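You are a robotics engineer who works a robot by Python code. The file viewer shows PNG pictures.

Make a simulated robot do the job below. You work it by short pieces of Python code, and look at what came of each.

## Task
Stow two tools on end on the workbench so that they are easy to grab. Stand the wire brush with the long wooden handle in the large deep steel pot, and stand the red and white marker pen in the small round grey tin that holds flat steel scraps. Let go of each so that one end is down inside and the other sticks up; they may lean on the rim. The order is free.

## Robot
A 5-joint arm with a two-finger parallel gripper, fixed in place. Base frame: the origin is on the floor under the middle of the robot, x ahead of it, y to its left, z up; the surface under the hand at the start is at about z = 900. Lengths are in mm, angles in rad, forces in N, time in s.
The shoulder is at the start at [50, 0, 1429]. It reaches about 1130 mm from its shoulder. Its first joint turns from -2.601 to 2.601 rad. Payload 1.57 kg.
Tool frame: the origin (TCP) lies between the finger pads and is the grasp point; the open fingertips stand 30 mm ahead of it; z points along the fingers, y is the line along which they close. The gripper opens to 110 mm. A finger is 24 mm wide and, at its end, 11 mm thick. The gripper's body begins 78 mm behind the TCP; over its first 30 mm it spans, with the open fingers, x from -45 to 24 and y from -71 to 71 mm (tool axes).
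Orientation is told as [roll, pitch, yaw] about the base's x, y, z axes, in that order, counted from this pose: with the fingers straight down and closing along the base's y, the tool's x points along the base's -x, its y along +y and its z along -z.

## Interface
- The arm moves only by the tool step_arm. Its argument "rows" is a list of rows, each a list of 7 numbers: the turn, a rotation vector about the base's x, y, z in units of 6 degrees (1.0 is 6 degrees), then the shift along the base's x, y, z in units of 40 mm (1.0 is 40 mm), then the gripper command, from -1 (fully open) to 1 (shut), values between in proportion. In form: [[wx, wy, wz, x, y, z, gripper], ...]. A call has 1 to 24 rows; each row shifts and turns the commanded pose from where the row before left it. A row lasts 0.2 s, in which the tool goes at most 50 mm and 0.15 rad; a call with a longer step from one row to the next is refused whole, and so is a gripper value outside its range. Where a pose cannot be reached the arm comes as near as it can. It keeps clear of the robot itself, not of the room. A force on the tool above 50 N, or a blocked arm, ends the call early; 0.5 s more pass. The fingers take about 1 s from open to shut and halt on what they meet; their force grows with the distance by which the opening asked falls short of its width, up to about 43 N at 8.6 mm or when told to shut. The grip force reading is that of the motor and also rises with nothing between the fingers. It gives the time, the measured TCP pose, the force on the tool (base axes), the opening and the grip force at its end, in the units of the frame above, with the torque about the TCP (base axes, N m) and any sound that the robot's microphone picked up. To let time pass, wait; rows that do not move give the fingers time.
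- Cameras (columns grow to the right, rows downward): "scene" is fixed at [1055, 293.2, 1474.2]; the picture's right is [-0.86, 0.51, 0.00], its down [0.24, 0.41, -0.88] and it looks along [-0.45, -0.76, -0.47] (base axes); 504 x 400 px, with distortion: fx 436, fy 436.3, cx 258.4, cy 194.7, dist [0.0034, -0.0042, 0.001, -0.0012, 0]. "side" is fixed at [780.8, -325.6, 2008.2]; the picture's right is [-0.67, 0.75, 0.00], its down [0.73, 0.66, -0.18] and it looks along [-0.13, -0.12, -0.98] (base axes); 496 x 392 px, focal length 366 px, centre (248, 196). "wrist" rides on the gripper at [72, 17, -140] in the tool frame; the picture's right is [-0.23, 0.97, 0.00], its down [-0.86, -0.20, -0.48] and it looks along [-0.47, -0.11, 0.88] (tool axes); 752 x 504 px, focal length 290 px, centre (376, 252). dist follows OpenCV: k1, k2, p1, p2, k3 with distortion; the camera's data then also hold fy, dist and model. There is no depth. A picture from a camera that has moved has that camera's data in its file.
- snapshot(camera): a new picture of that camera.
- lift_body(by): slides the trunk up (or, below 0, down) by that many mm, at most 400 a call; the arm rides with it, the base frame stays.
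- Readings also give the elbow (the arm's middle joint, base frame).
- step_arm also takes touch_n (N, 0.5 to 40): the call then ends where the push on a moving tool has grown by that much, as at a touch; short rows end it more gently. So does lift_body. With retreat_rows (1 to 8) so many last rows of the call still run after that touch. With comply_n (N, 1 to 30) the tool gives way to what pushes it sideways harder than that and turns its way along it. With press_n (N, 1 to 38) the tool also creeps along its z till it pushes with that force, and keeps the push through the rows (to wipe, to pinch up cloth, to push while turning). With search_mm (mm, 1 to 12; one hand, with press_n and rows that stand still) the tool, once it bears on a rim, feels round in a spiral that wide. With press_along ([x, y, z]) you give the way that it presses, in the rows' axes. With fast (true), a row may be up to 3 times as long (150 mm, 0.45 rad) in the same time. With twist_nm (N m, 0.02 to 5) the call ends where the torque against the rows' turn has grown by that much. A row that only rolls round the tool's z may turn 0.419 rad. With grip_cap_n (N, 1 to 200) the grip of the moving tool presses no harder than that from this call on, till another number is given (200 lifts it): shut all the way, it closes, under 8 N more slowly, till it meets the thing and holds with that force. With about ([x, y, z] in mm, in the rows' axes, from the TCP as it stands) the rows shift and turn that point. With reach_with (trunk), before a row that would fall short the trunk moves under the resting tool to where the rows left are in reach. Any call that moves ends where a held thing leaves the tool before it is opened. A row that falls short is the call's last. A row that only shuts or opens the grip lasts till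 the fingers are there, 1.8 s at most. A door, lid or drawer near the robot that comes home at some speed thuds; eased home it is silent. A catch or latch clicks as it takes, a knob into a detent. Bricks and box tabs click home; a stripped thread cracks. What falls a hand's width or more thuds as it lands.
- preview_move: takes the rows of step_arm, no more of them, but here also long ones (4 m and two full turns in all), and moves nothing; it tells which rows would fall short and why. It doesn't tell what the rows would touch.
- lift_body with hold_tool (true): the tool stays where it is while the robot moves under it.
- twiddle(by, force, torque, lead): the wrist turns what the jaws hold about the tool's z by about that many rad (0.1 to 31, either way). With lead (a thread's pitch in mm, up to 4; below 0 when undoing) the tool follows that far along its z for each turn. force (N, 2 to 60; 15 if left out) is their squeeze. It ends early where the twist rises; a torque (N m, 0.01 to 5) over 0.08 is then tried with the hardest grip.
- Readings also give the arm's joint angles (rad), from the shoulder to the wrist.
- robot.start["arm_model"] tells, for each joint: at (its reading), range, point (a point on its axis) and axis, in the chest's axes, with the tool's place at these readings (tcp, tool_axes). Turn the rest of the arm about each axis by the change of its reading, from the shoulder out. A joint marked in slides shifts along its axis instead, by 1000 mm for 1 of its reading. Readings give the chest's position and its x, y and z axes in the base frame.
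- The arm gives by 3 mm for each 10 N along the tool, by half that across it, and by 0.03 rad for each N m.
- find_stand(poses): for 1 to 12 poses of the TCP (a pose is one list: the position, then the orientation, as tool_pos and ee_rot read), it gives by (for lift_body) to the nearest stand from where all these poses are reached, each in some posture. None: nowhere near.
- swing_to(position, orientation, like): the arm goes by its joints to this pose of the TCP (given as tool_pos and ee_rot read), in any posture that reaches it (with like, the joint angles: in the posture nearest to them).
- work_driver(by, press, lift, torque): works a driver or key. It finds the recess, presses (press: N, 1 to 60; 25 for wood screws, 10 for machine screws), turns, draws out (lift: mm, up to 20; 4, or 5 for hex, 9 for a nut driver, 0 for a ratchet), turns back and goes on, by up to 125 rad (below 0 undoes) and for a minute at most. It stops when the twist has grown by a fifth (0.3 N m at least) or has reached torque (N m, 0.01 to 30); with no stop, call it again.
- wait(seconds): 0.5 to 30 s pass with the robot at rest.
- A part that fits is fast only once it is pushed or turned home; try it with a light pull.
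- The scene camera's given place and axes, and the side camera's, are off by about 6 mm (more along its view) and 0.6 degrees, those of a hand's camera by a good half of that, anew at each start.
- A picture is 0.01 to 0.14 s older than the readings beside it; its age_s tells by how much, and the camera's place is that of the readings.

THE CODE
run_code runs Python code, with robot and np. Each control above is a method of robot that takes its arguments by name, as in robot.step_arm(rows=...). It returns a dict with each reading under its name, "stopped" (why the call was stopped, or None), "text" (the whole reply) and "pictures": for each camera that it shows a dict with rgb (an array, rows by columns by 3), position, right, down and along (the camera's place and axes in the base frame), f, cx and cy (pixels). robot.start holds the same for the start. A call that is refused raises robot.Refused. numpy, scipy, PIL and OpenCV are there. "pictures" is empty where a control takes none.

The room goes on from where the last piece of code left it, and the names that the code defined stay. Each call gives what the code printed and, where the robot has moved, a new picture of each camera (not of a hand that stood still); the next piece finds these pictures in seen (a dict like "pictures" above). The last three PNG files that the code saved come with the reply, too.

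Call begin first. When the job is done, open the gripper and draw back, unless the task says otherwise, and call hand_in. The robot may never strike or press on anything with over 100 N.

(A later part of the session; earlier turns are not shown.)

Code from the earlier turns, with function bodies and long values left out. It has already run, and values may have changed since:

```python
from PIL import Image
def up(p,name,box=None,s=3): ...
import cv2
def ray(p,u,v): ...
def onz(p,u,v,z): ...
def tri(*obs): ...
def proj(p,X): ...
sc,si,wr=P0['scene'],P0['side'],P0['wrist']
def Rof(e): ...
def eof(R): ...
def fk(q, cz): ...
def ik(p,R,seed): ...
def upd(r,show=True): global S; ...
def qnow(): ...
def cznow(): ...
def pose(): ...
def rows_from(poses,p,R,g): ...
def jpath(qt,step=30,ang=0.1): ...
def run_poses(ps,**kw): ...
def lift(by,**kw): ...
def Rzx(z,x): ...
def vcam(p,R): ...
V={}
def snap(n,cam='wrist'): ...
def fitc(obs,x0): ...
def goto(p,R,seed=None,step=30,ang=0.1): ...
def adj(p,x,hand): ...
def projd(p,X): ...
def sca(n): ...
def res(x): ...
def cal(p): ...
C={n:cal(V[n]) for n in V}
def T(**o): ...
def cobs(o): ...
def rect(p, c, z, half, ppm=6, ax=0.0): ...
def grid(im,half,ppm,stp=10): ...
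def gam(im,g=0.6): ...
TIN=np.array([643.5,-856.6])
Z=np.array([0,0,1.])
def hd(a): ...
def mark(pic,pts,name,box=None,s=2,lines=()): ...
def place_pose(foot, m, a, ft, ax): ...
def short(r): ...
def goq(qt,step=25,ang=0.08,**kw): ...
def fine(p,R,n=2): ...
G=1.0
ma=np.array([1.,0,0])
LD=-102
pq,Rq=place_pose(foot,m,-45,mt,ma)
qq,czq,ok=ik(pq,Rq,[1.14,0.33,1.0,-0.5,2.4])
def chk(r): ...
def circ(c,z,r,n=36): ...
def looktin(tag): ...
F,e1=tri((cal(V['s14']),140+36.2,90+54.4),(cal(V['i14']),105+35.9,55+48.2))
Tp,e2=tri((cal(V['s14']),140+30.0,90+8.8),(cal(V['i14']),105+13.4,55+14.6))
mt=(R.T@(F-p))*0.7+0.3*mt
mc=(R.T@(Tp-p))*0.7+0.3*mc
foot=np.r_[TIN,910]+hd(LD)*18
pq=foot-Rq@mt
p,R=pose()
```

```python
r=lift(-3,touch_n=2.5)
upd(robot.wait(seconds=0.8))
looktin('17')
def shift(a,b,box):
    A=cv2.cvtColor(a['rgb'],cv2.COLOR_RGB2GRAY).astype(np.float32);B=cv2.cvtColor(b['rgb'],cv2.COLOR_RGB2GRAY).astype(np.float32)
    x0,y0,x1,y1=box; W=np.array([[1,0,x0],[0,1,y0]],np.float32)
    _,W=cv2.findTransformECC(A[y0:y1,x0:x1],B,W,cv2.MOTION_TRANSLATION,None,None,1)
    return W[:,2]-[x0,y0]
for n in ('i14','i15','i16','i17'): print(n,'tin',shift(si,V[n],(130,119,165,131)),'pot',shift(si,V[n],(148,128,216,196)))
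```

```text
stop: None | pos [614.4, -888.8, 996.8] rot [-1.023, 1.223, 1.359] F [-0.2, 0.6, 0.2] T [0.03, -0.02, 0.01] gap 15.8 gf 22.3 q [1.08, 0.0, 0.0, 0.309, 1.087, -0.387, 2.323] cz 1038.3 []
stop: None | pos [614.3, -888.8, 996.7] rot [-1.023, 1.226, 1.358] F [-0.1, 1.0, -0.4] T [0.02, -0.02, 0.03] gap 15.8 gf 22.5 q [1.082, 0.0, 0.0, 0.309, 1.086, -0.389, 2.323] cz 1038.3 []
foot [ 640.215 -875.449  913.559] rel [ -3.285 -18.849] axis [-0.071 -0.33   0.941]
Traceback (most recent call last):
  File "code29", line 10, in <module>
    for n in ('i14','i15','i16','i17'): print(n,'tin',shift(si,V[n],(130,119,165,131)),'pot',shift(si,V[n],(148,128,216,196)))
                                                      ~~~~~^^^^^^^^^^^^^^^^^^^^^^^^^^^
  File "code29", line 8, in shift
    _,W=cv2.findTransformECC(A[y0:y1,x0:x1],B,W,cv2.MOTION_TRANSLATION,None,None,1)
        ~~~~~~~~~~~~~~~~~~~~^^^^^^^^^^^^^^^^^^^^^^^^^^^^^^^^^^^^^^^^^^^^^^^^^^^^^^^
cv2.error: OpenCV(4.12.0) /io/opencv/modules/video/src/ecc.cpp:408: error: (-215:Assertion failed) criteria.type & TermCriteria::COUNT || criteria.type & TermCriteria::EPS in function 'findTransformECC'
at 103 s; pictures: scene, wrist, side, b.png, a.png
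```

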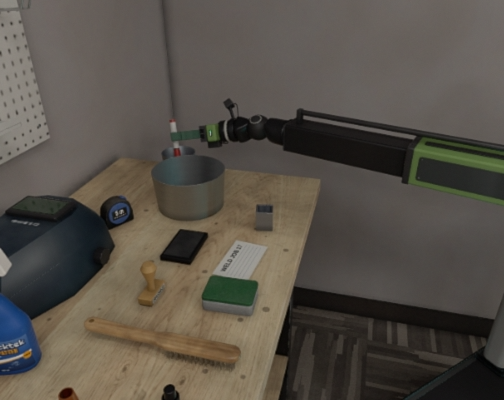

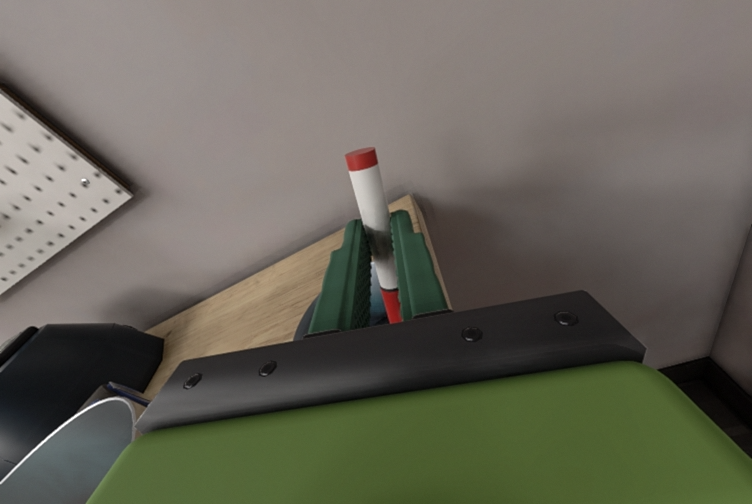

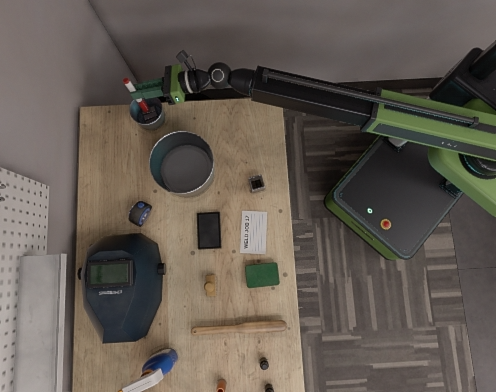

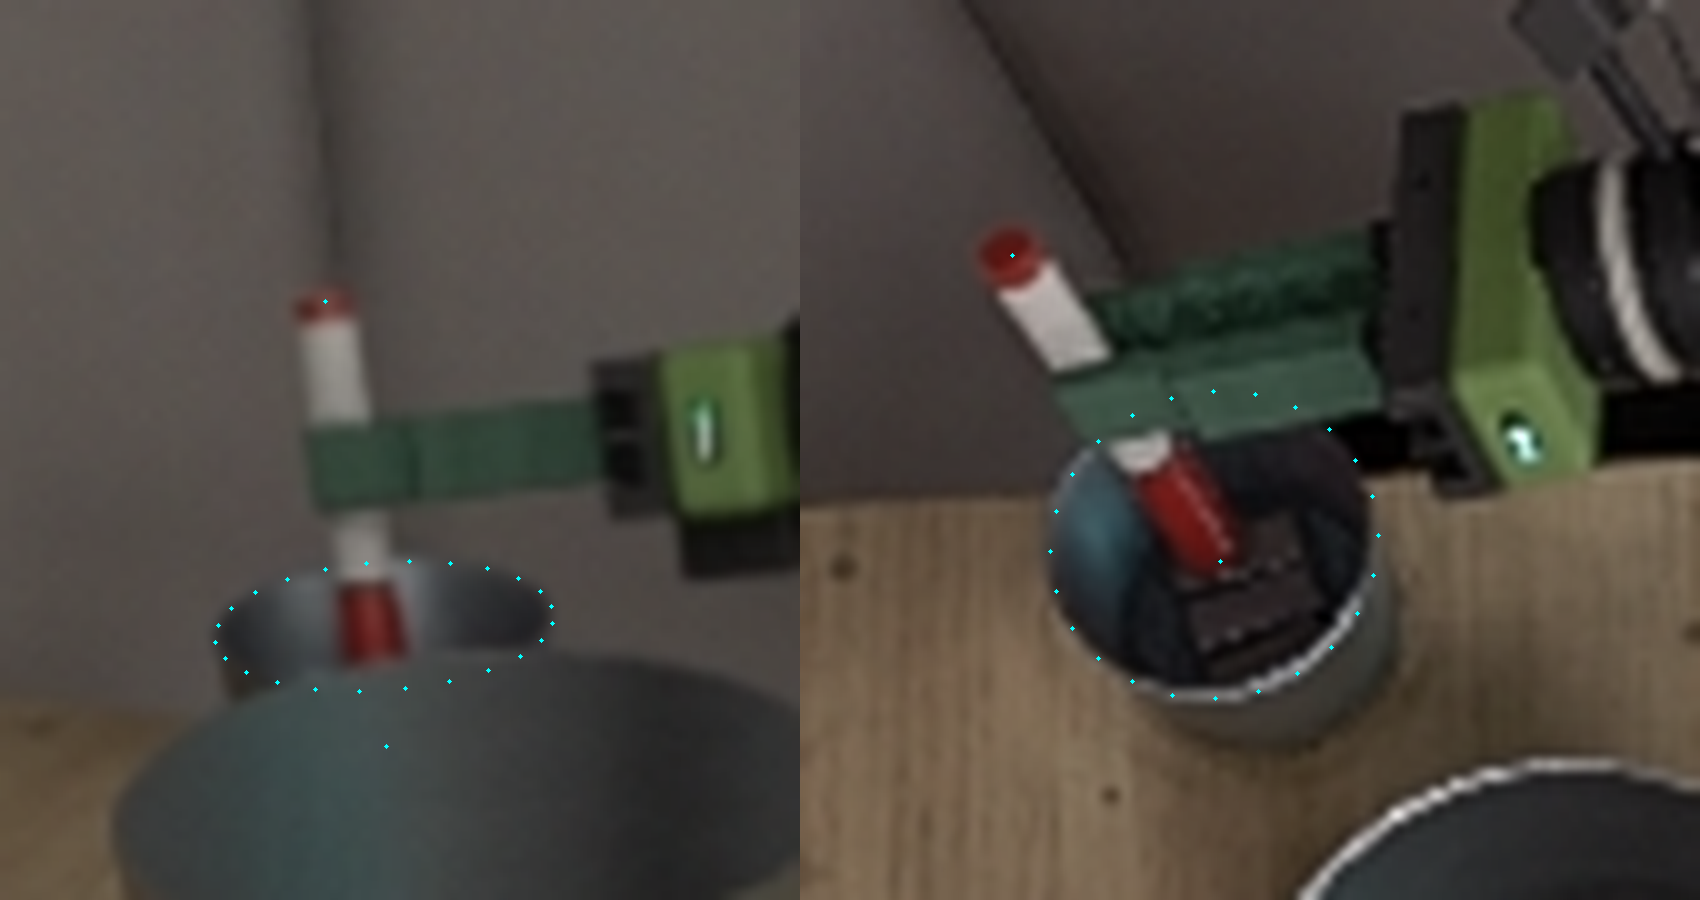

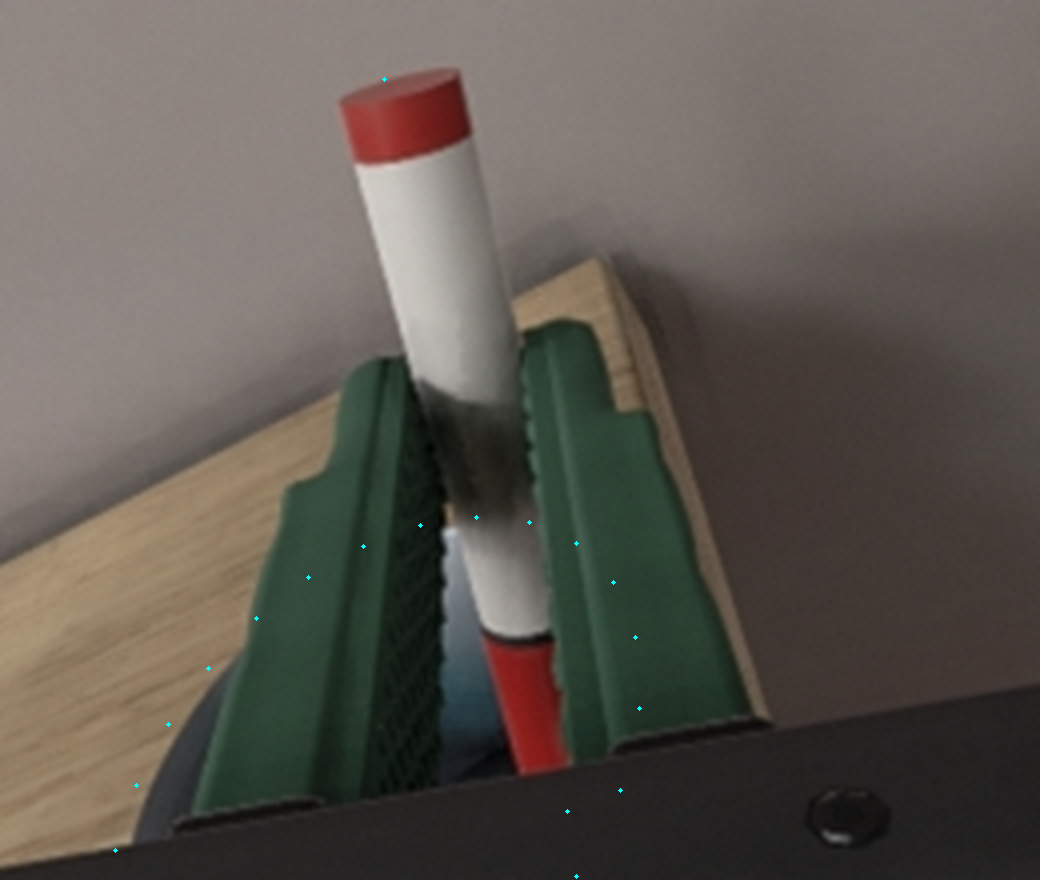

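```python
def shift(a,b,box):
    A=cv2.cvtColor(a['rgb'],cv2.COLOR_RGB2GRAY).astype(np.float32);B=cv2.cvtColor(b['rgb'],cv2.COLOR_RGB2GRAY).astype(np.float32)
    x0,y0,x1,y1=box; W=np.array([[1,0,x0],[0,1,y0]],np.float32)
    _,W=cv2.findTransformECC(A[y0:y1,x0:x1],B,W,cv2.MOTION_TRANSLATION,(3,100,1e-5),None,1)
    return W[:,2]-[x0,y0]
for n in ('i14','i15','i16','i17'): print(n,'tin',shift(si,V[n],(128,119,168,132)),'pot',shift(si,V[n],(148,128,216,196)))
Image.fromarray(np.hstack([gam(mark(V[n],circ(TIN,961.4,49.5,24),None,box=(124,88,172,136),s=12)) for n in('i14','i15','i17')])).save('a.png')
```

```text
i14 tin [-0.01   0.042] pot [0.015 0.039]
i15 tin [-0.013  0.04 ] pot [0.007 0.026]
i16 tin [-0.191 -0.603] pot [0.007 0.007]
i17 tin [-0.137 -0.608] pot [0.01  0.016]
at 103 s; pictures: a.png
```

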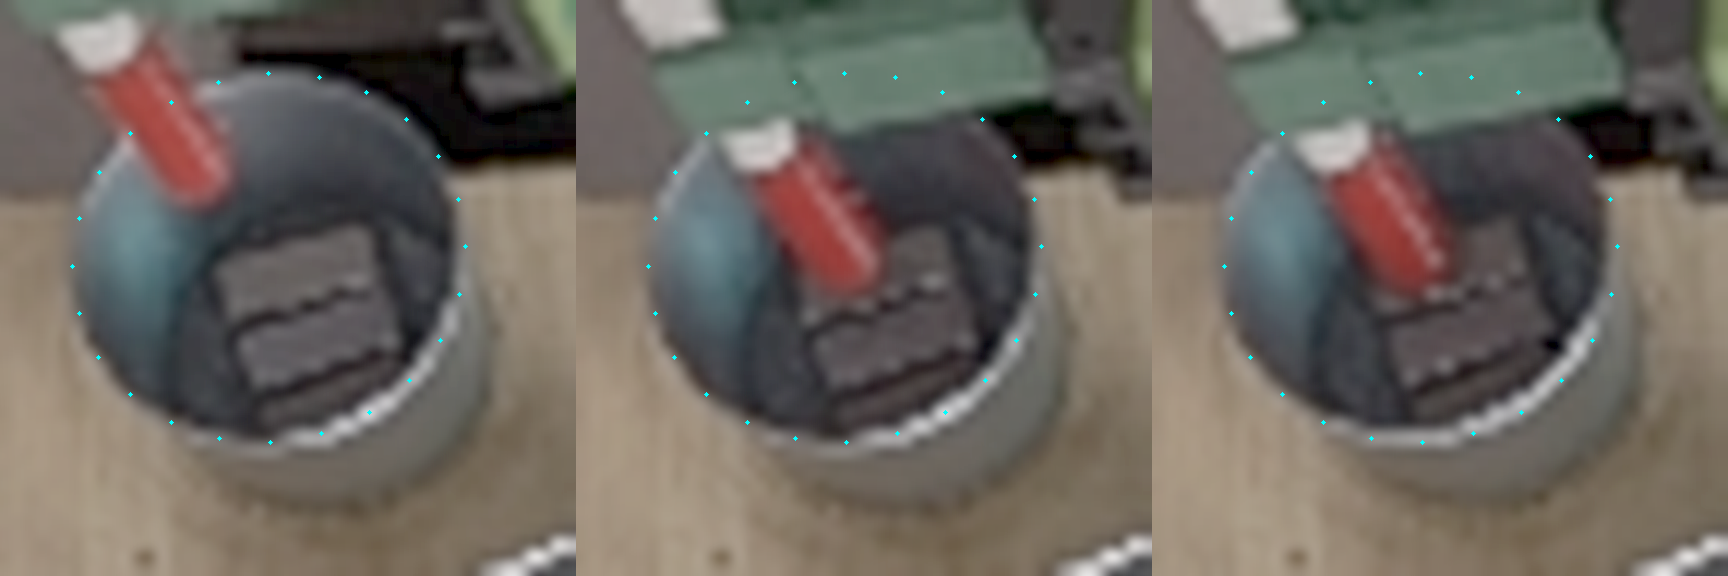

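```python
d=-hd(LD)*1.2
chk(upd(robot.step_arm(rows=[[0,0,0,float(d[0]/40),float(d[1]/40),0,G]])))
r=lift(-9,touch_n=2.5)
upd(robot.wait(seconds=0.8))
looktin('18')
print('tin',shift(si,V['i18'],(128,119,168,132)))
```

```text
stop: None | pos [613.7, -888.1, 995.4] rot [-1.023, 1.226, 1.358] F [1.5, -1.1, 0.5] T [0.04, 0.02, 0.02] gap 15.8 gf 22.3 q [1.08, 0.0, 0.0, 0.309, 1.084, -0.387, 2.325] cz 1038.3 []
stop: the force on the tool changed by as much as was asked; the commanded pose is now the measured one | pos [613.6, -888.0, 995.1] rot [-1.028, 1.224, 1.352] F [-0.3, -0.1, 1.6] T [0.07, -0.01, 0.04] gap 15.8 gf 22.2 q [1.08, 0.0, 0.0, 0.309, 1.087, -0.387, 2.323] cz 1037.3 []
stop: None | pos [613.6, -887.9, 995.2] rot [-1.03, 1.225, 1.353] F [0.5, 0.9, 0.8] T [0.03, -0.03, 0.02] gap 15.8 gf 22.2 q [1.08, 0.0, 0.0, 0.309, 1.089, -0.387, 2.32] cz 1037.4 []
foot [ 639.704 -874.469  912.131] rel [ -3.796 -17.869] axis [-0.073 -0.331  0.941]
tin [-0.15  -0.612]
at 106 s; pictures: scene, wrist, side, b.png, a.png
```

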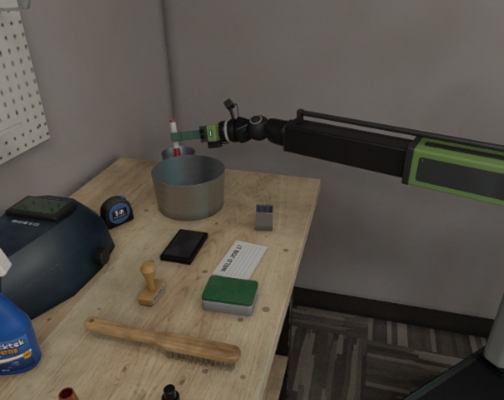

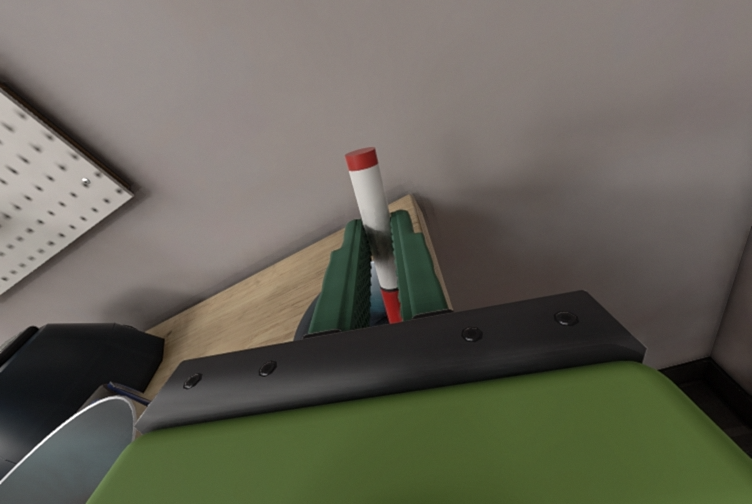

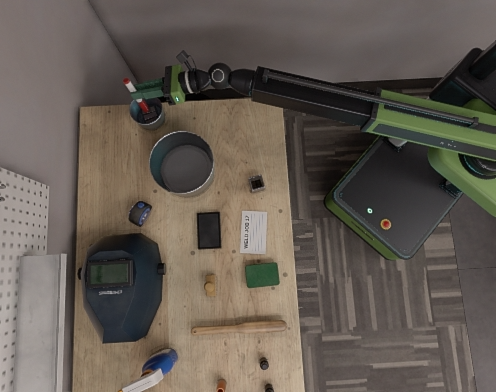

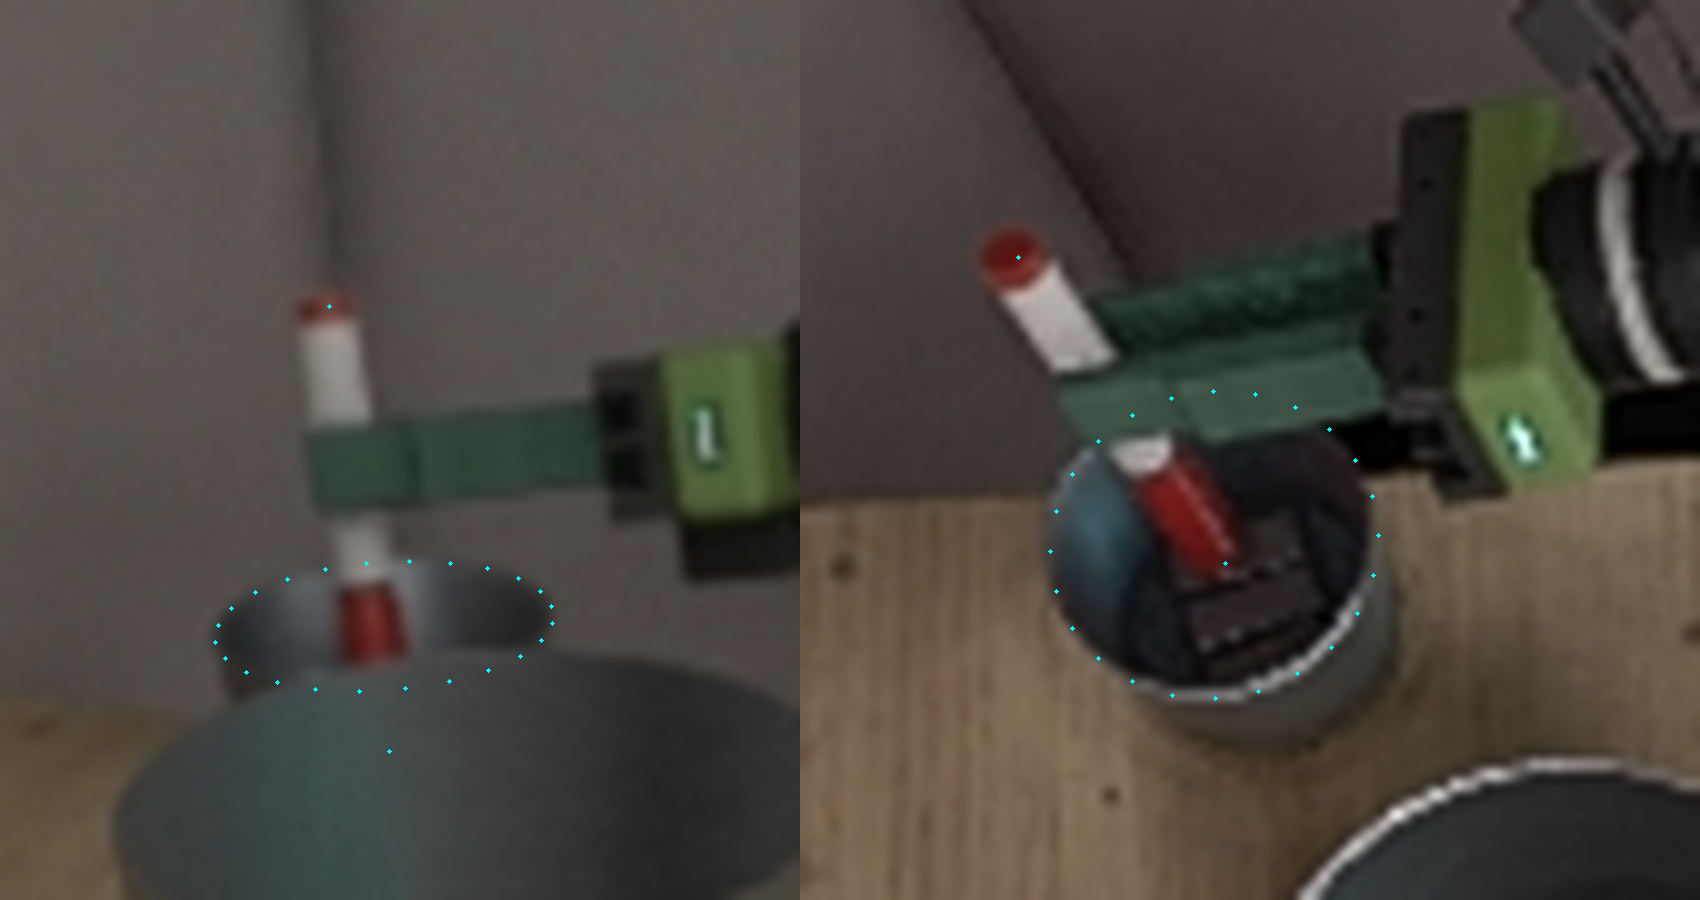

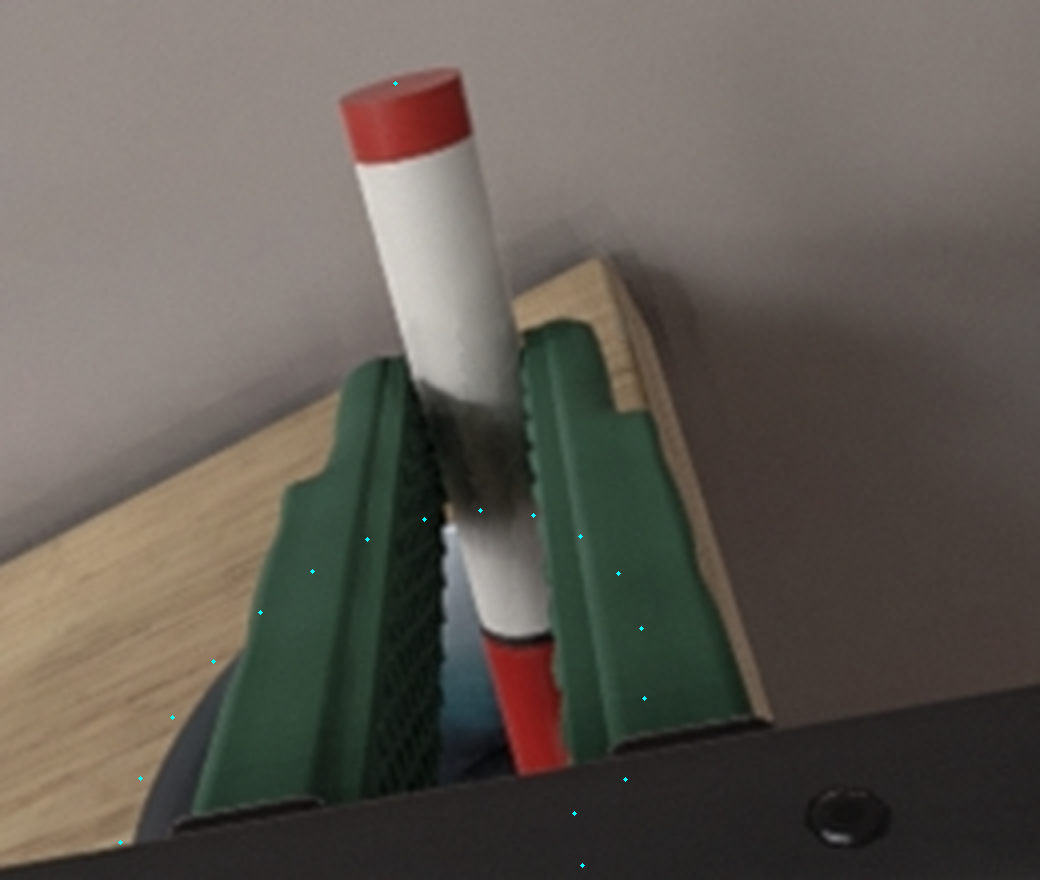

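```python
rows=[[0,0,0,0,0,0,float(g)] for g in (0.76,0.76,0.70,0.70,0.64,0.64,0.58,0.58,0.5,0.5,0.42,0.42,0.34,0.34)]
G=0.34
upd(robot.step_arm(rows=rows))
upd(robot.wait(seconds=2))
looktin('19')
```

```text
stop: None | pos [613.3, -887.6, 995.3] rot [-1.028, 1.223, 1.354] F [0.5, -0.9, 0.0] T [0.01, 0.04, 0.02] gap 36.2 gf 0.0 q [1.08, 0.0, 0.0, 0.309, 1.086, -0.387, 2.325] cz 1037.4 []
stop: None | pos [613.3, -887.6, 995.3] rot [-1.028, 1.223, 1.354] F [-0.2, -0.7, 0.6] T [0.0, 0.0, -0.01] gap 36.2 gf 0.0 q [1.08, 0.0, 0.0, 0.309, 1.086, -0.387, 2.325] cz 1037.4 []
foot [ 639.396 -874.017  912.254] rel [ -4.104 -17.417] axis [-0.073 -0.333  0.94 ]
at 111 s; pictures: scene, wrist, side, b.png, a.png
```

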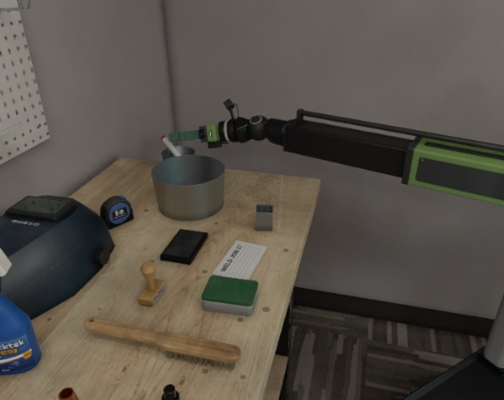

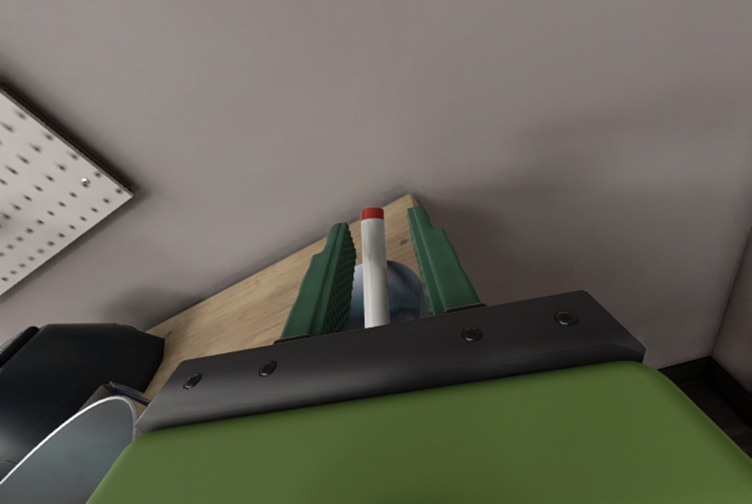

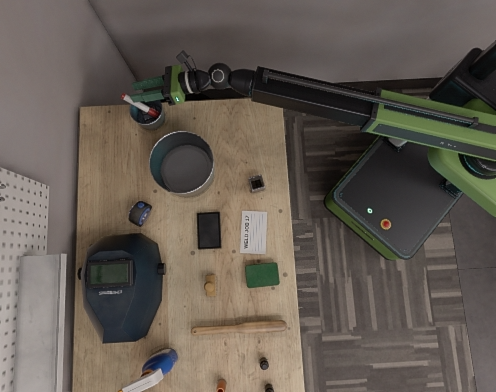

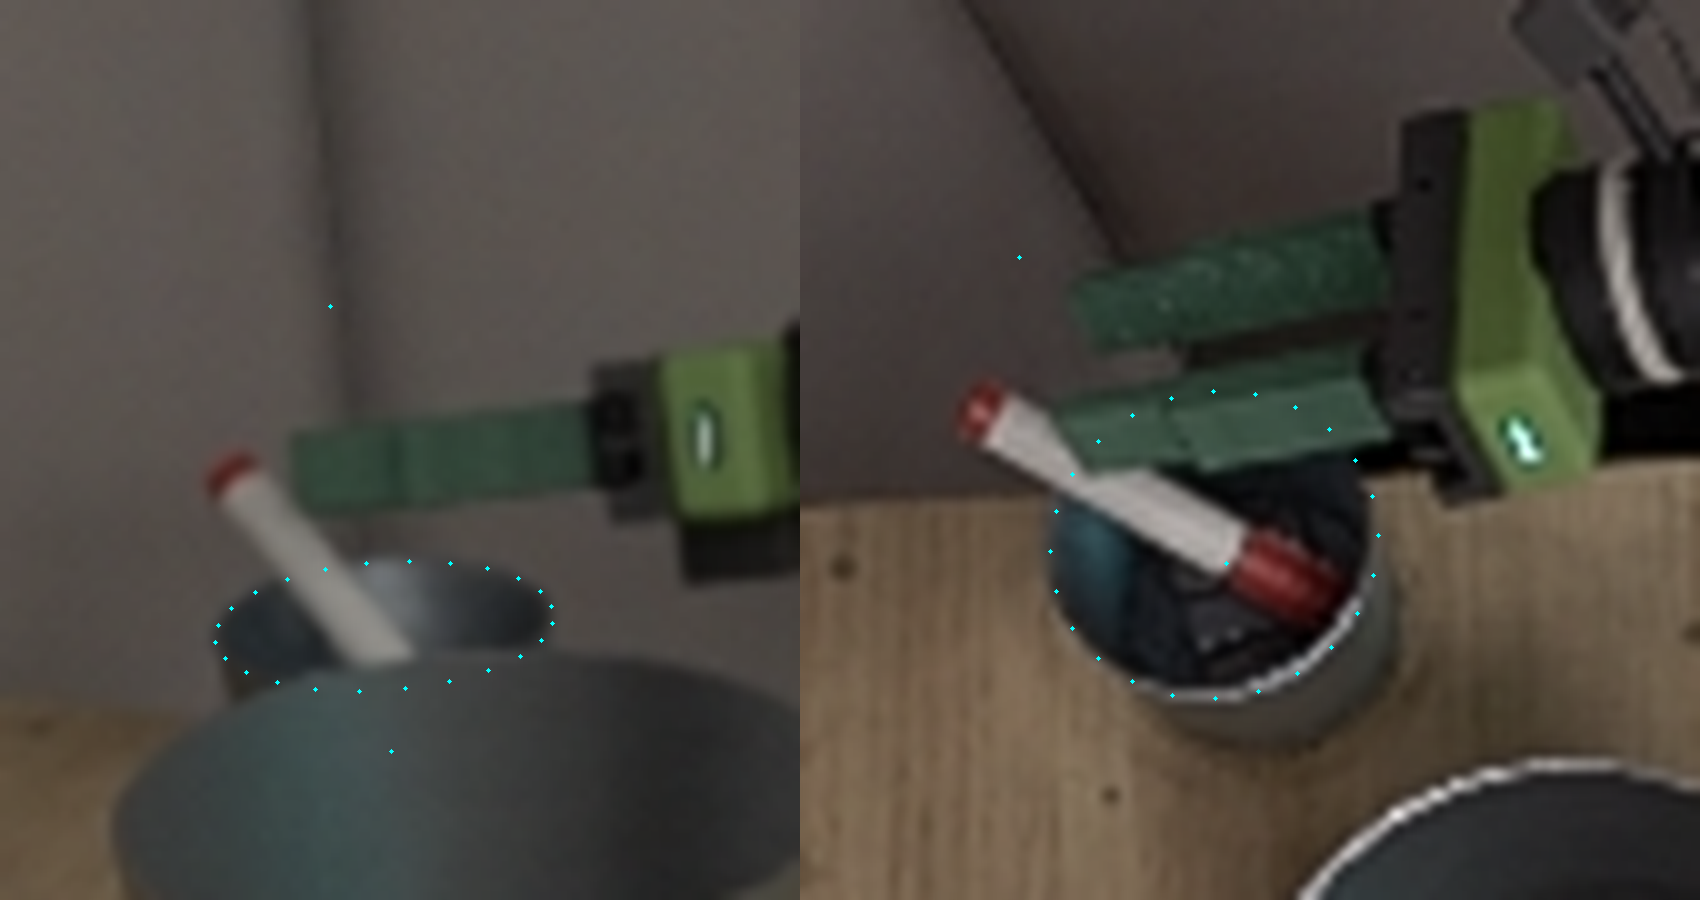

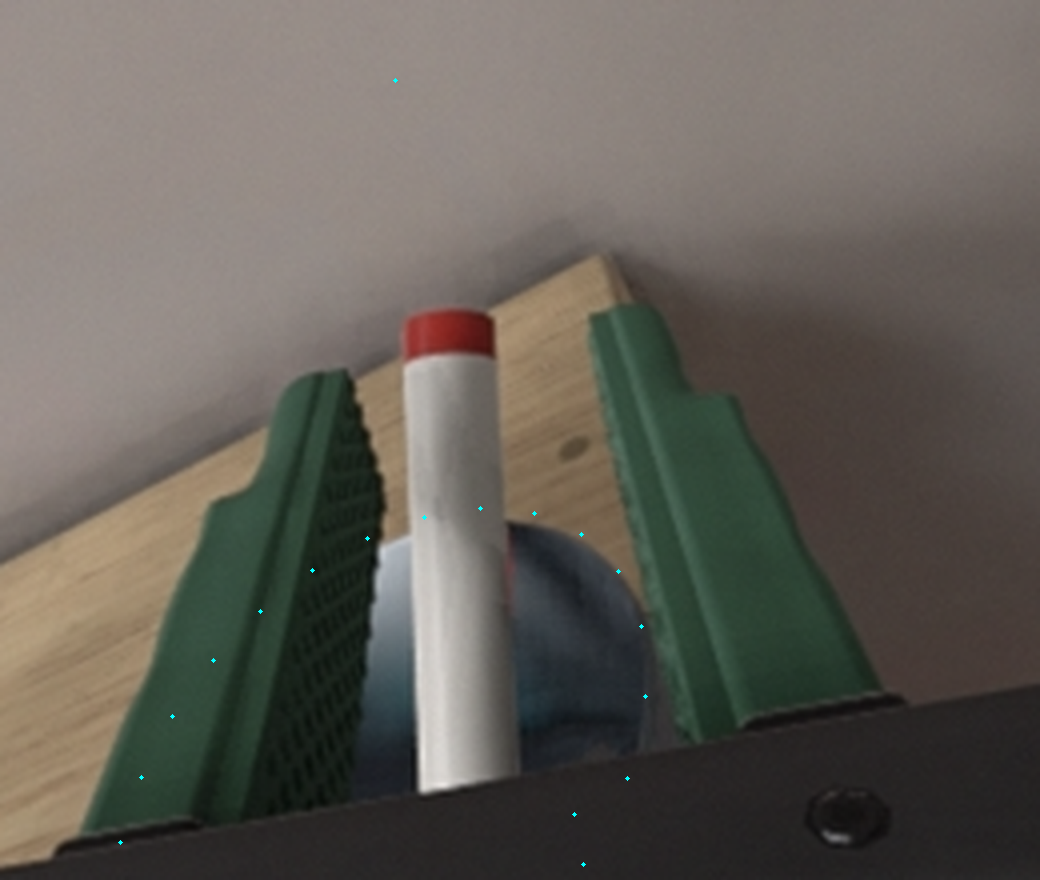

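```python
lift(70)
p,R=pose(); q,cz,ok=ik(p-hd(-45)*70,R,qnow()); assert ok
goq(q,step=15)
snap('w20');snap('s20','scene');snap('i20','side')
lift(120)
# look down into the tin with the camera underneath
goq([0.99,0.30,0.9,-0.9,1.0],step=30,ang=0.12)
goq([0.96,0.38,0,-1.05,0.0],step=30,ang=0.12)
lift(1300-cznow())
snap('w21')
up(V['w21'],'a.png',(270,0,450,220),5)
a=mark(V['s20'],[],None,box=(140,110,220,180),s=10);b=mark(V['i20'],[],None,box=(105,75,185,145),s=10)
Image.fromarray(np.hstack([a,gam(b)])).save('b.png')
up(V['w20'],'c.png',(280,150,480,350),4)
```

```text
stop: None | pos [613.7, -888.0, 1065.9] rot [-1.028, 1.223, 1.354] F [-0.7, 0.4, 0.1] T [0.02, 0.0, -0.01] gap 36.2 gf 0.0 q [1.08, 0.0, 0.0, 0.307, 1.087, -0.387, 2.325] cz 1107.3 []
stop: None | pos [564.4, -837.7, 1066.5] rot [-1.03, 1.224, 1.351] F [0.1, 0.0, 0.8] T [-0.01, -0.01, -0.02] gap 36.2 gf 0.1 q [1.108, 0.0, 0.0, 0.243, 1.117, -0.412, 2.292] cz 1107.1 []
stop: None | pos [563.7, -839.4, 1185.4] rot [-1.027, 1.224, 1.352] F [0.3, -0.3, 0.6] T [-0.03, 0.01, -0.01] gap 36.2 gf 0.1 q [1.108, 0.0, 0.0, 0.243, 1.117, -0.412, 2.292] cz 1227.2 []
stop: None | pos [702.3, -727.9, 1112.5] rot [0.995, 0.463, -2.063] F [0.6, 0.2, -1.3] T [-0.02, 0.03, -0.01] gap 36.2 gf 0.0 q [0.99, 0.0, 0.0, 0.298, 0.901, -0.901, 0.995] cz 1227.2 []
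stop: None | pos [635.4, -828.7, 1022.3] rot [0.054, -0.526, -1.021] F [0.8, 0.2, 0.4] T [-0.02, 0.0, 0.01] gap 36.2 gf 0.1 q [0.962, 0.0, 0.0, 0.377, 0.028, -1.044, 0.037] cz 1227.2 []
['out of reach, approached as far as the arm can: row 15 (row 15: joint 2 at its end (1 is at the shoulder); short by 6.0 mm and 0.052 rad)']
stop: None | pos [633.9, -830.8, 1022.0] rot [0.003, -0.523, -0.957] F [0.2, -0.4, 0.8] T [0.02, 0.0, 0.01] gap 36.2 gf 0.1 q [0.96, 0.0, 0.0, 0.375, 0.007, -1.045, -0.007] cz 1227.2 []
stop: None | pos [632.2, -830.3, 1094.7] rot [0.003, -0.523, -0.957] F [-0.4, 0.6, -0.5] T [-0.03, 0.01, 0.01] gap 36.2 gf 0.1 q [0.96, 0.0, 0.0, 0.375, 0.007, -1.045, -0.005] cz 1300.4 []
at 125 s; pictures: scene, wrist, side, a.png, b.png, c.png
```

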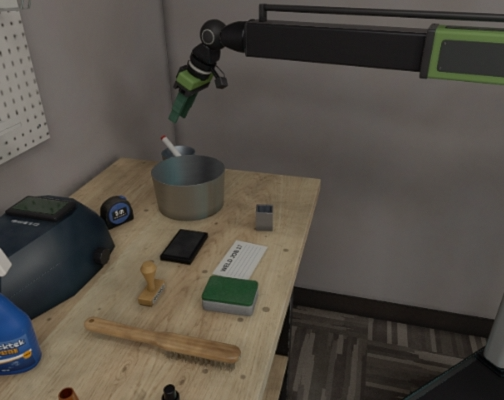

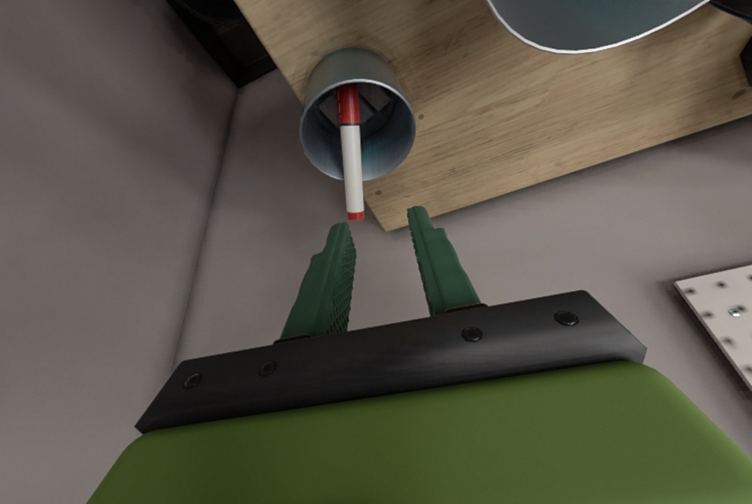

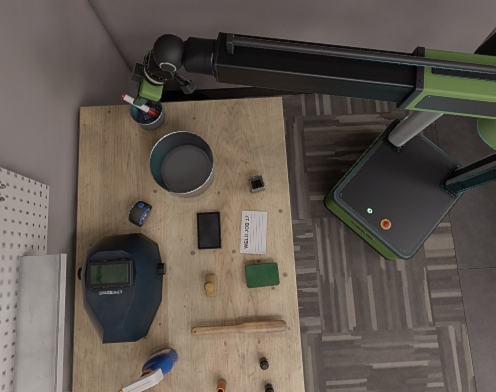

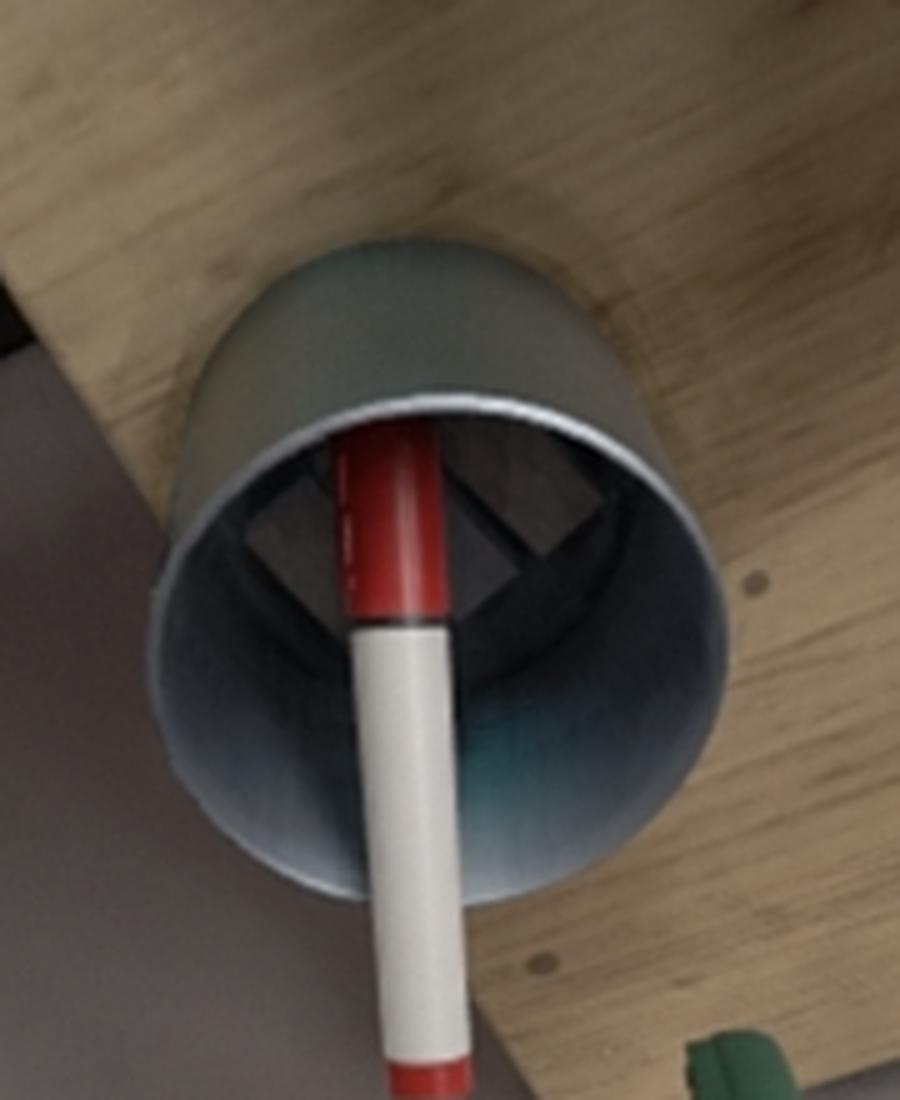

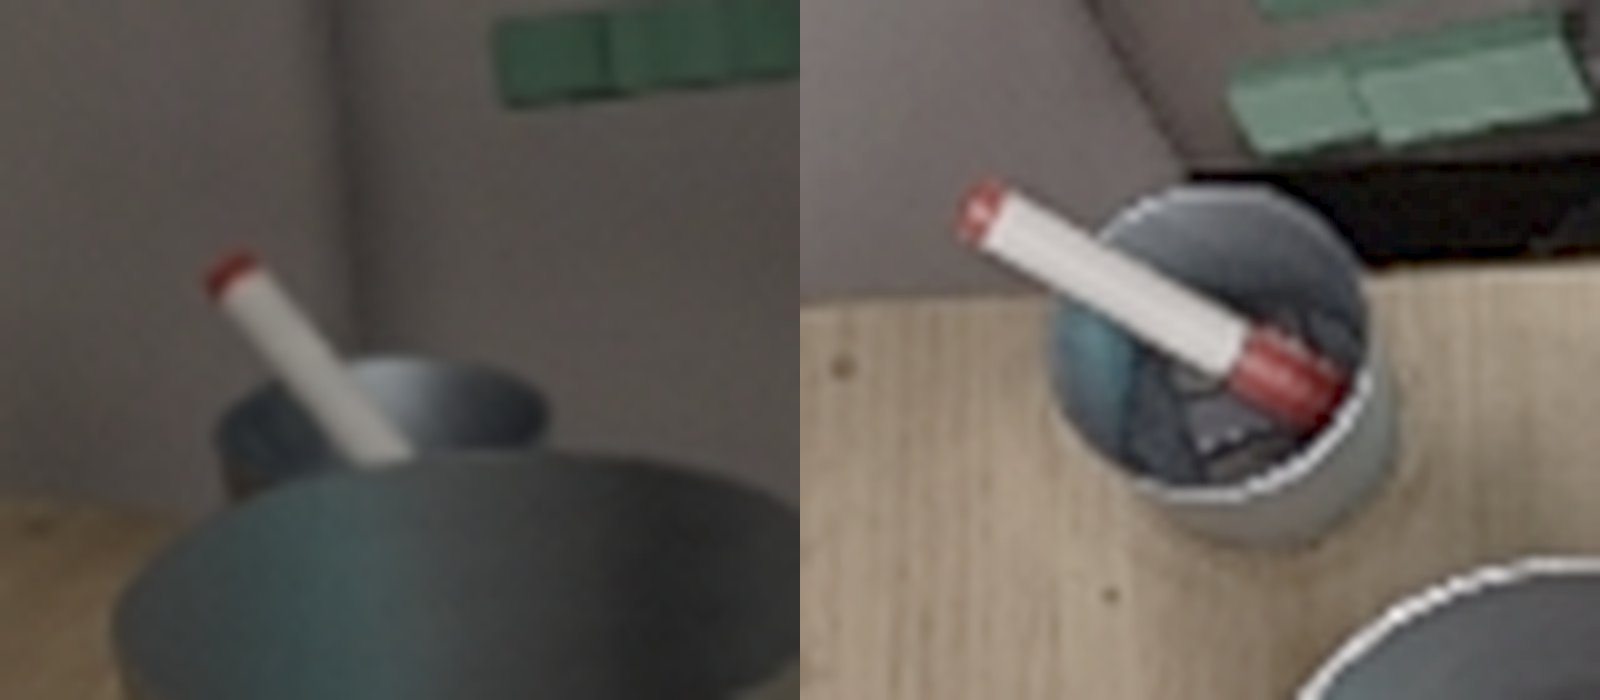

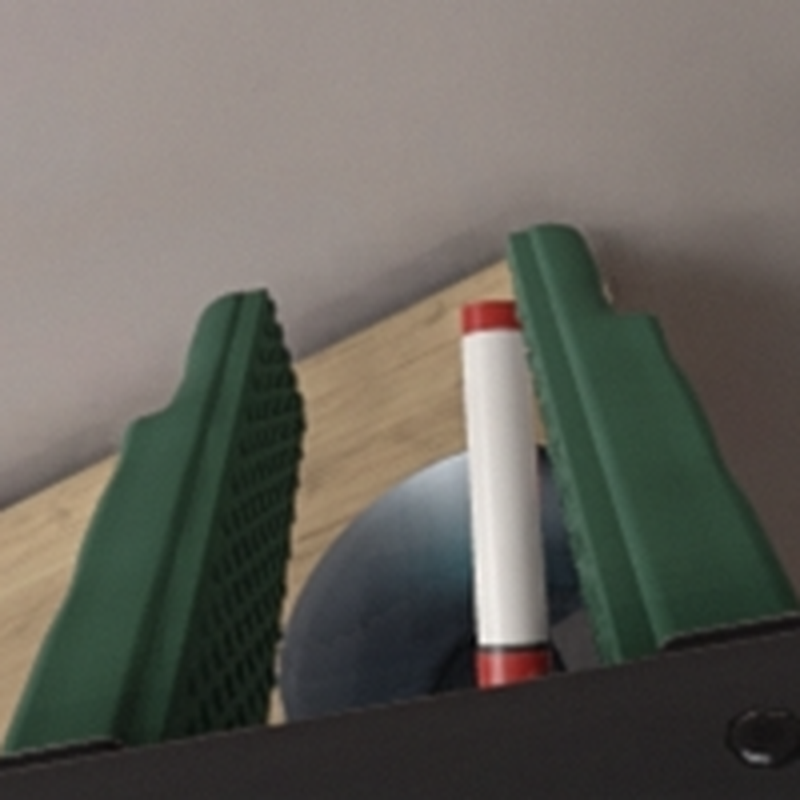

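```python
c21,c20,cs,ci=cal(V['w21']),cal(V['w20']),cal(V['s20']),cal(V['i20'])
A,e=tri((c21,270+427/5,1059/5),(c20,280+494/4,150+331/4),(cs,140+24.3,110+28.7),(ci,105+19.3,75+22.0)); print('tail ring',A,e)
B,e=tri((c21,270+399/5,622/5),(c20,280+512/4,150+649/4),(ci,105+43.9,75+35.3)); print('cap ring',B,e)
d=(A-B)/np.linalg.norm(A-B); print(np.linalg.norm(A-B),'from vertical',np.degrees(np.arccos(d[2])),'heading',np.degrees(np.arctan2(d[1],d[0])),'foot',B-d*50,'top',A+d*8)
print('tin',shift(si,V['i20'],(128,119,168,132)))
```

```text
tail ring [ 661.181 -922.052  985.041] [2.0, 2.0, 1.1, 1.9]
cap ring [ 636.82  -861.026  936.988] [2.1, 2.1, 0.7]
81.40507067422506 from vertical 53.82163959973885 heading -68.23865313427422 foot [ 621.857 -823.543  907.473] top [ 663.575 -928.049  989.764]
tin [-0.181 -0.563]
at 125 s; pictures: none, as the robot has not moved
```

```python
lift(1420-cznow())
ub=hd(-45); BC=np.array([925,-217,934.5])
be=np.deg2rad(10)
Rb=Rzx(-np.cos(be)*Z+np.sin(be)*ub,ub)
gb=BC+ub*35; pb=gb-Rb[:,2]*6
qb,czb,ok=ik(pb,Rb,[0.26,0.37,-0.1,-1.42,-2.6]); print(pb,qb,czb,ok)
print('spray nozzle',onz(C['si'],362/3,1172/3,1110),onz(C['si'],487/3,1120/3,1110),'base',onz(C['si'],505/3,1068/3,905))
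G=0.0
goq([0.7,0.28,0,-1.5,-0.6],step=35,ang=0.12)
goq(qb,step=35,ang=0.12)
lift(czb+90-cznow())
fine(pb,Rb)
snap('b2'); mark(V['b2'],[BC-ub*128,BC+ub*141,gb],'a.png',lines=[(BC-ub*128,BC+ub*141)])
```

```text
stop: None | pos [633.0, -831.1, 1213.2] rot [0.005, -0.523, -0.957] F [-0.1, 0.0, -0.5] T [0.0, 0.0, -0.01] gap 36.2 gf 0.0 q [0.96, 0.0, 0.0, 0.377, 0.007, -1.045, -0.007] cz 1420.0 []
[ 949.012 -241.012  940.409] [ 0.239  0.375 -0.091 -1.422 -2.588] 1175.2242195611636 True
spray nozzle [1183.51  -347.012 1110.   ] [1094.19  -302.361 1110.   ] base [1122.09  -316.657  905.   ]
stop: None | pos [674.3, -528.3, 1182.1] rot [-0.045, -0.062, -0.103] F [0.2, 0.2, 0.0] T [0.0, 0.03, 0.04] gap 55.3 gf 0.1 q [0.702, 0.0, 0.0, 0.279, -0.003, -1.494, -0.599] cz 1420.2 []
stop: None | pos [948.3, -237.5, 1185.2] rot [0.005, 0.174, 2.357] F [0.3, -0.3, -0.5] T [0.02, 0.02, 0.02] gap 55.3 gf 0.0 q [0.234, 0.0, 0.0, 0.375, -0.099, -1.424, -2.581] cz 1420.5 []
stop: None | pos [947.5, -238.7, 1029.5] rot [0.005, 0.178, 2.355] F [-0.2, -0.8, -0.5] T [-0.01, 0.0, 0.02] gap 55.3 gf 0.1 q [0.234, 0.0, 0.0, 0.374, -0.098, -1.424, -2.581] cz 1264.1 []
stop: None | pos [949.5, -240.1, 1030.5] rot [-0.004, 0.171, 2.362] F [-0.2, -0.3, -0.7] T [0.0, -0.01, -0.01] gap 55.3 gf 0.0 q [0.237, 0.0, 0.0, 0.375, -0.087, -1.421, -2.594] cz 1264.2 []
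stop: None | pos [949.6, -239.8, 1030.0] rot [0.003, 0.176, 2.353] F [1.0, 0.3, 0.6] T [-0.01, 0.01, -0.08] gap 55.3 gf 0.0 q [0.237, 0.0, 0.0, 0.375, -0.096, -1.424, -2.583] cz 1264.2 []
at 138 s; pictures: scene, wrist, side, a.png
```

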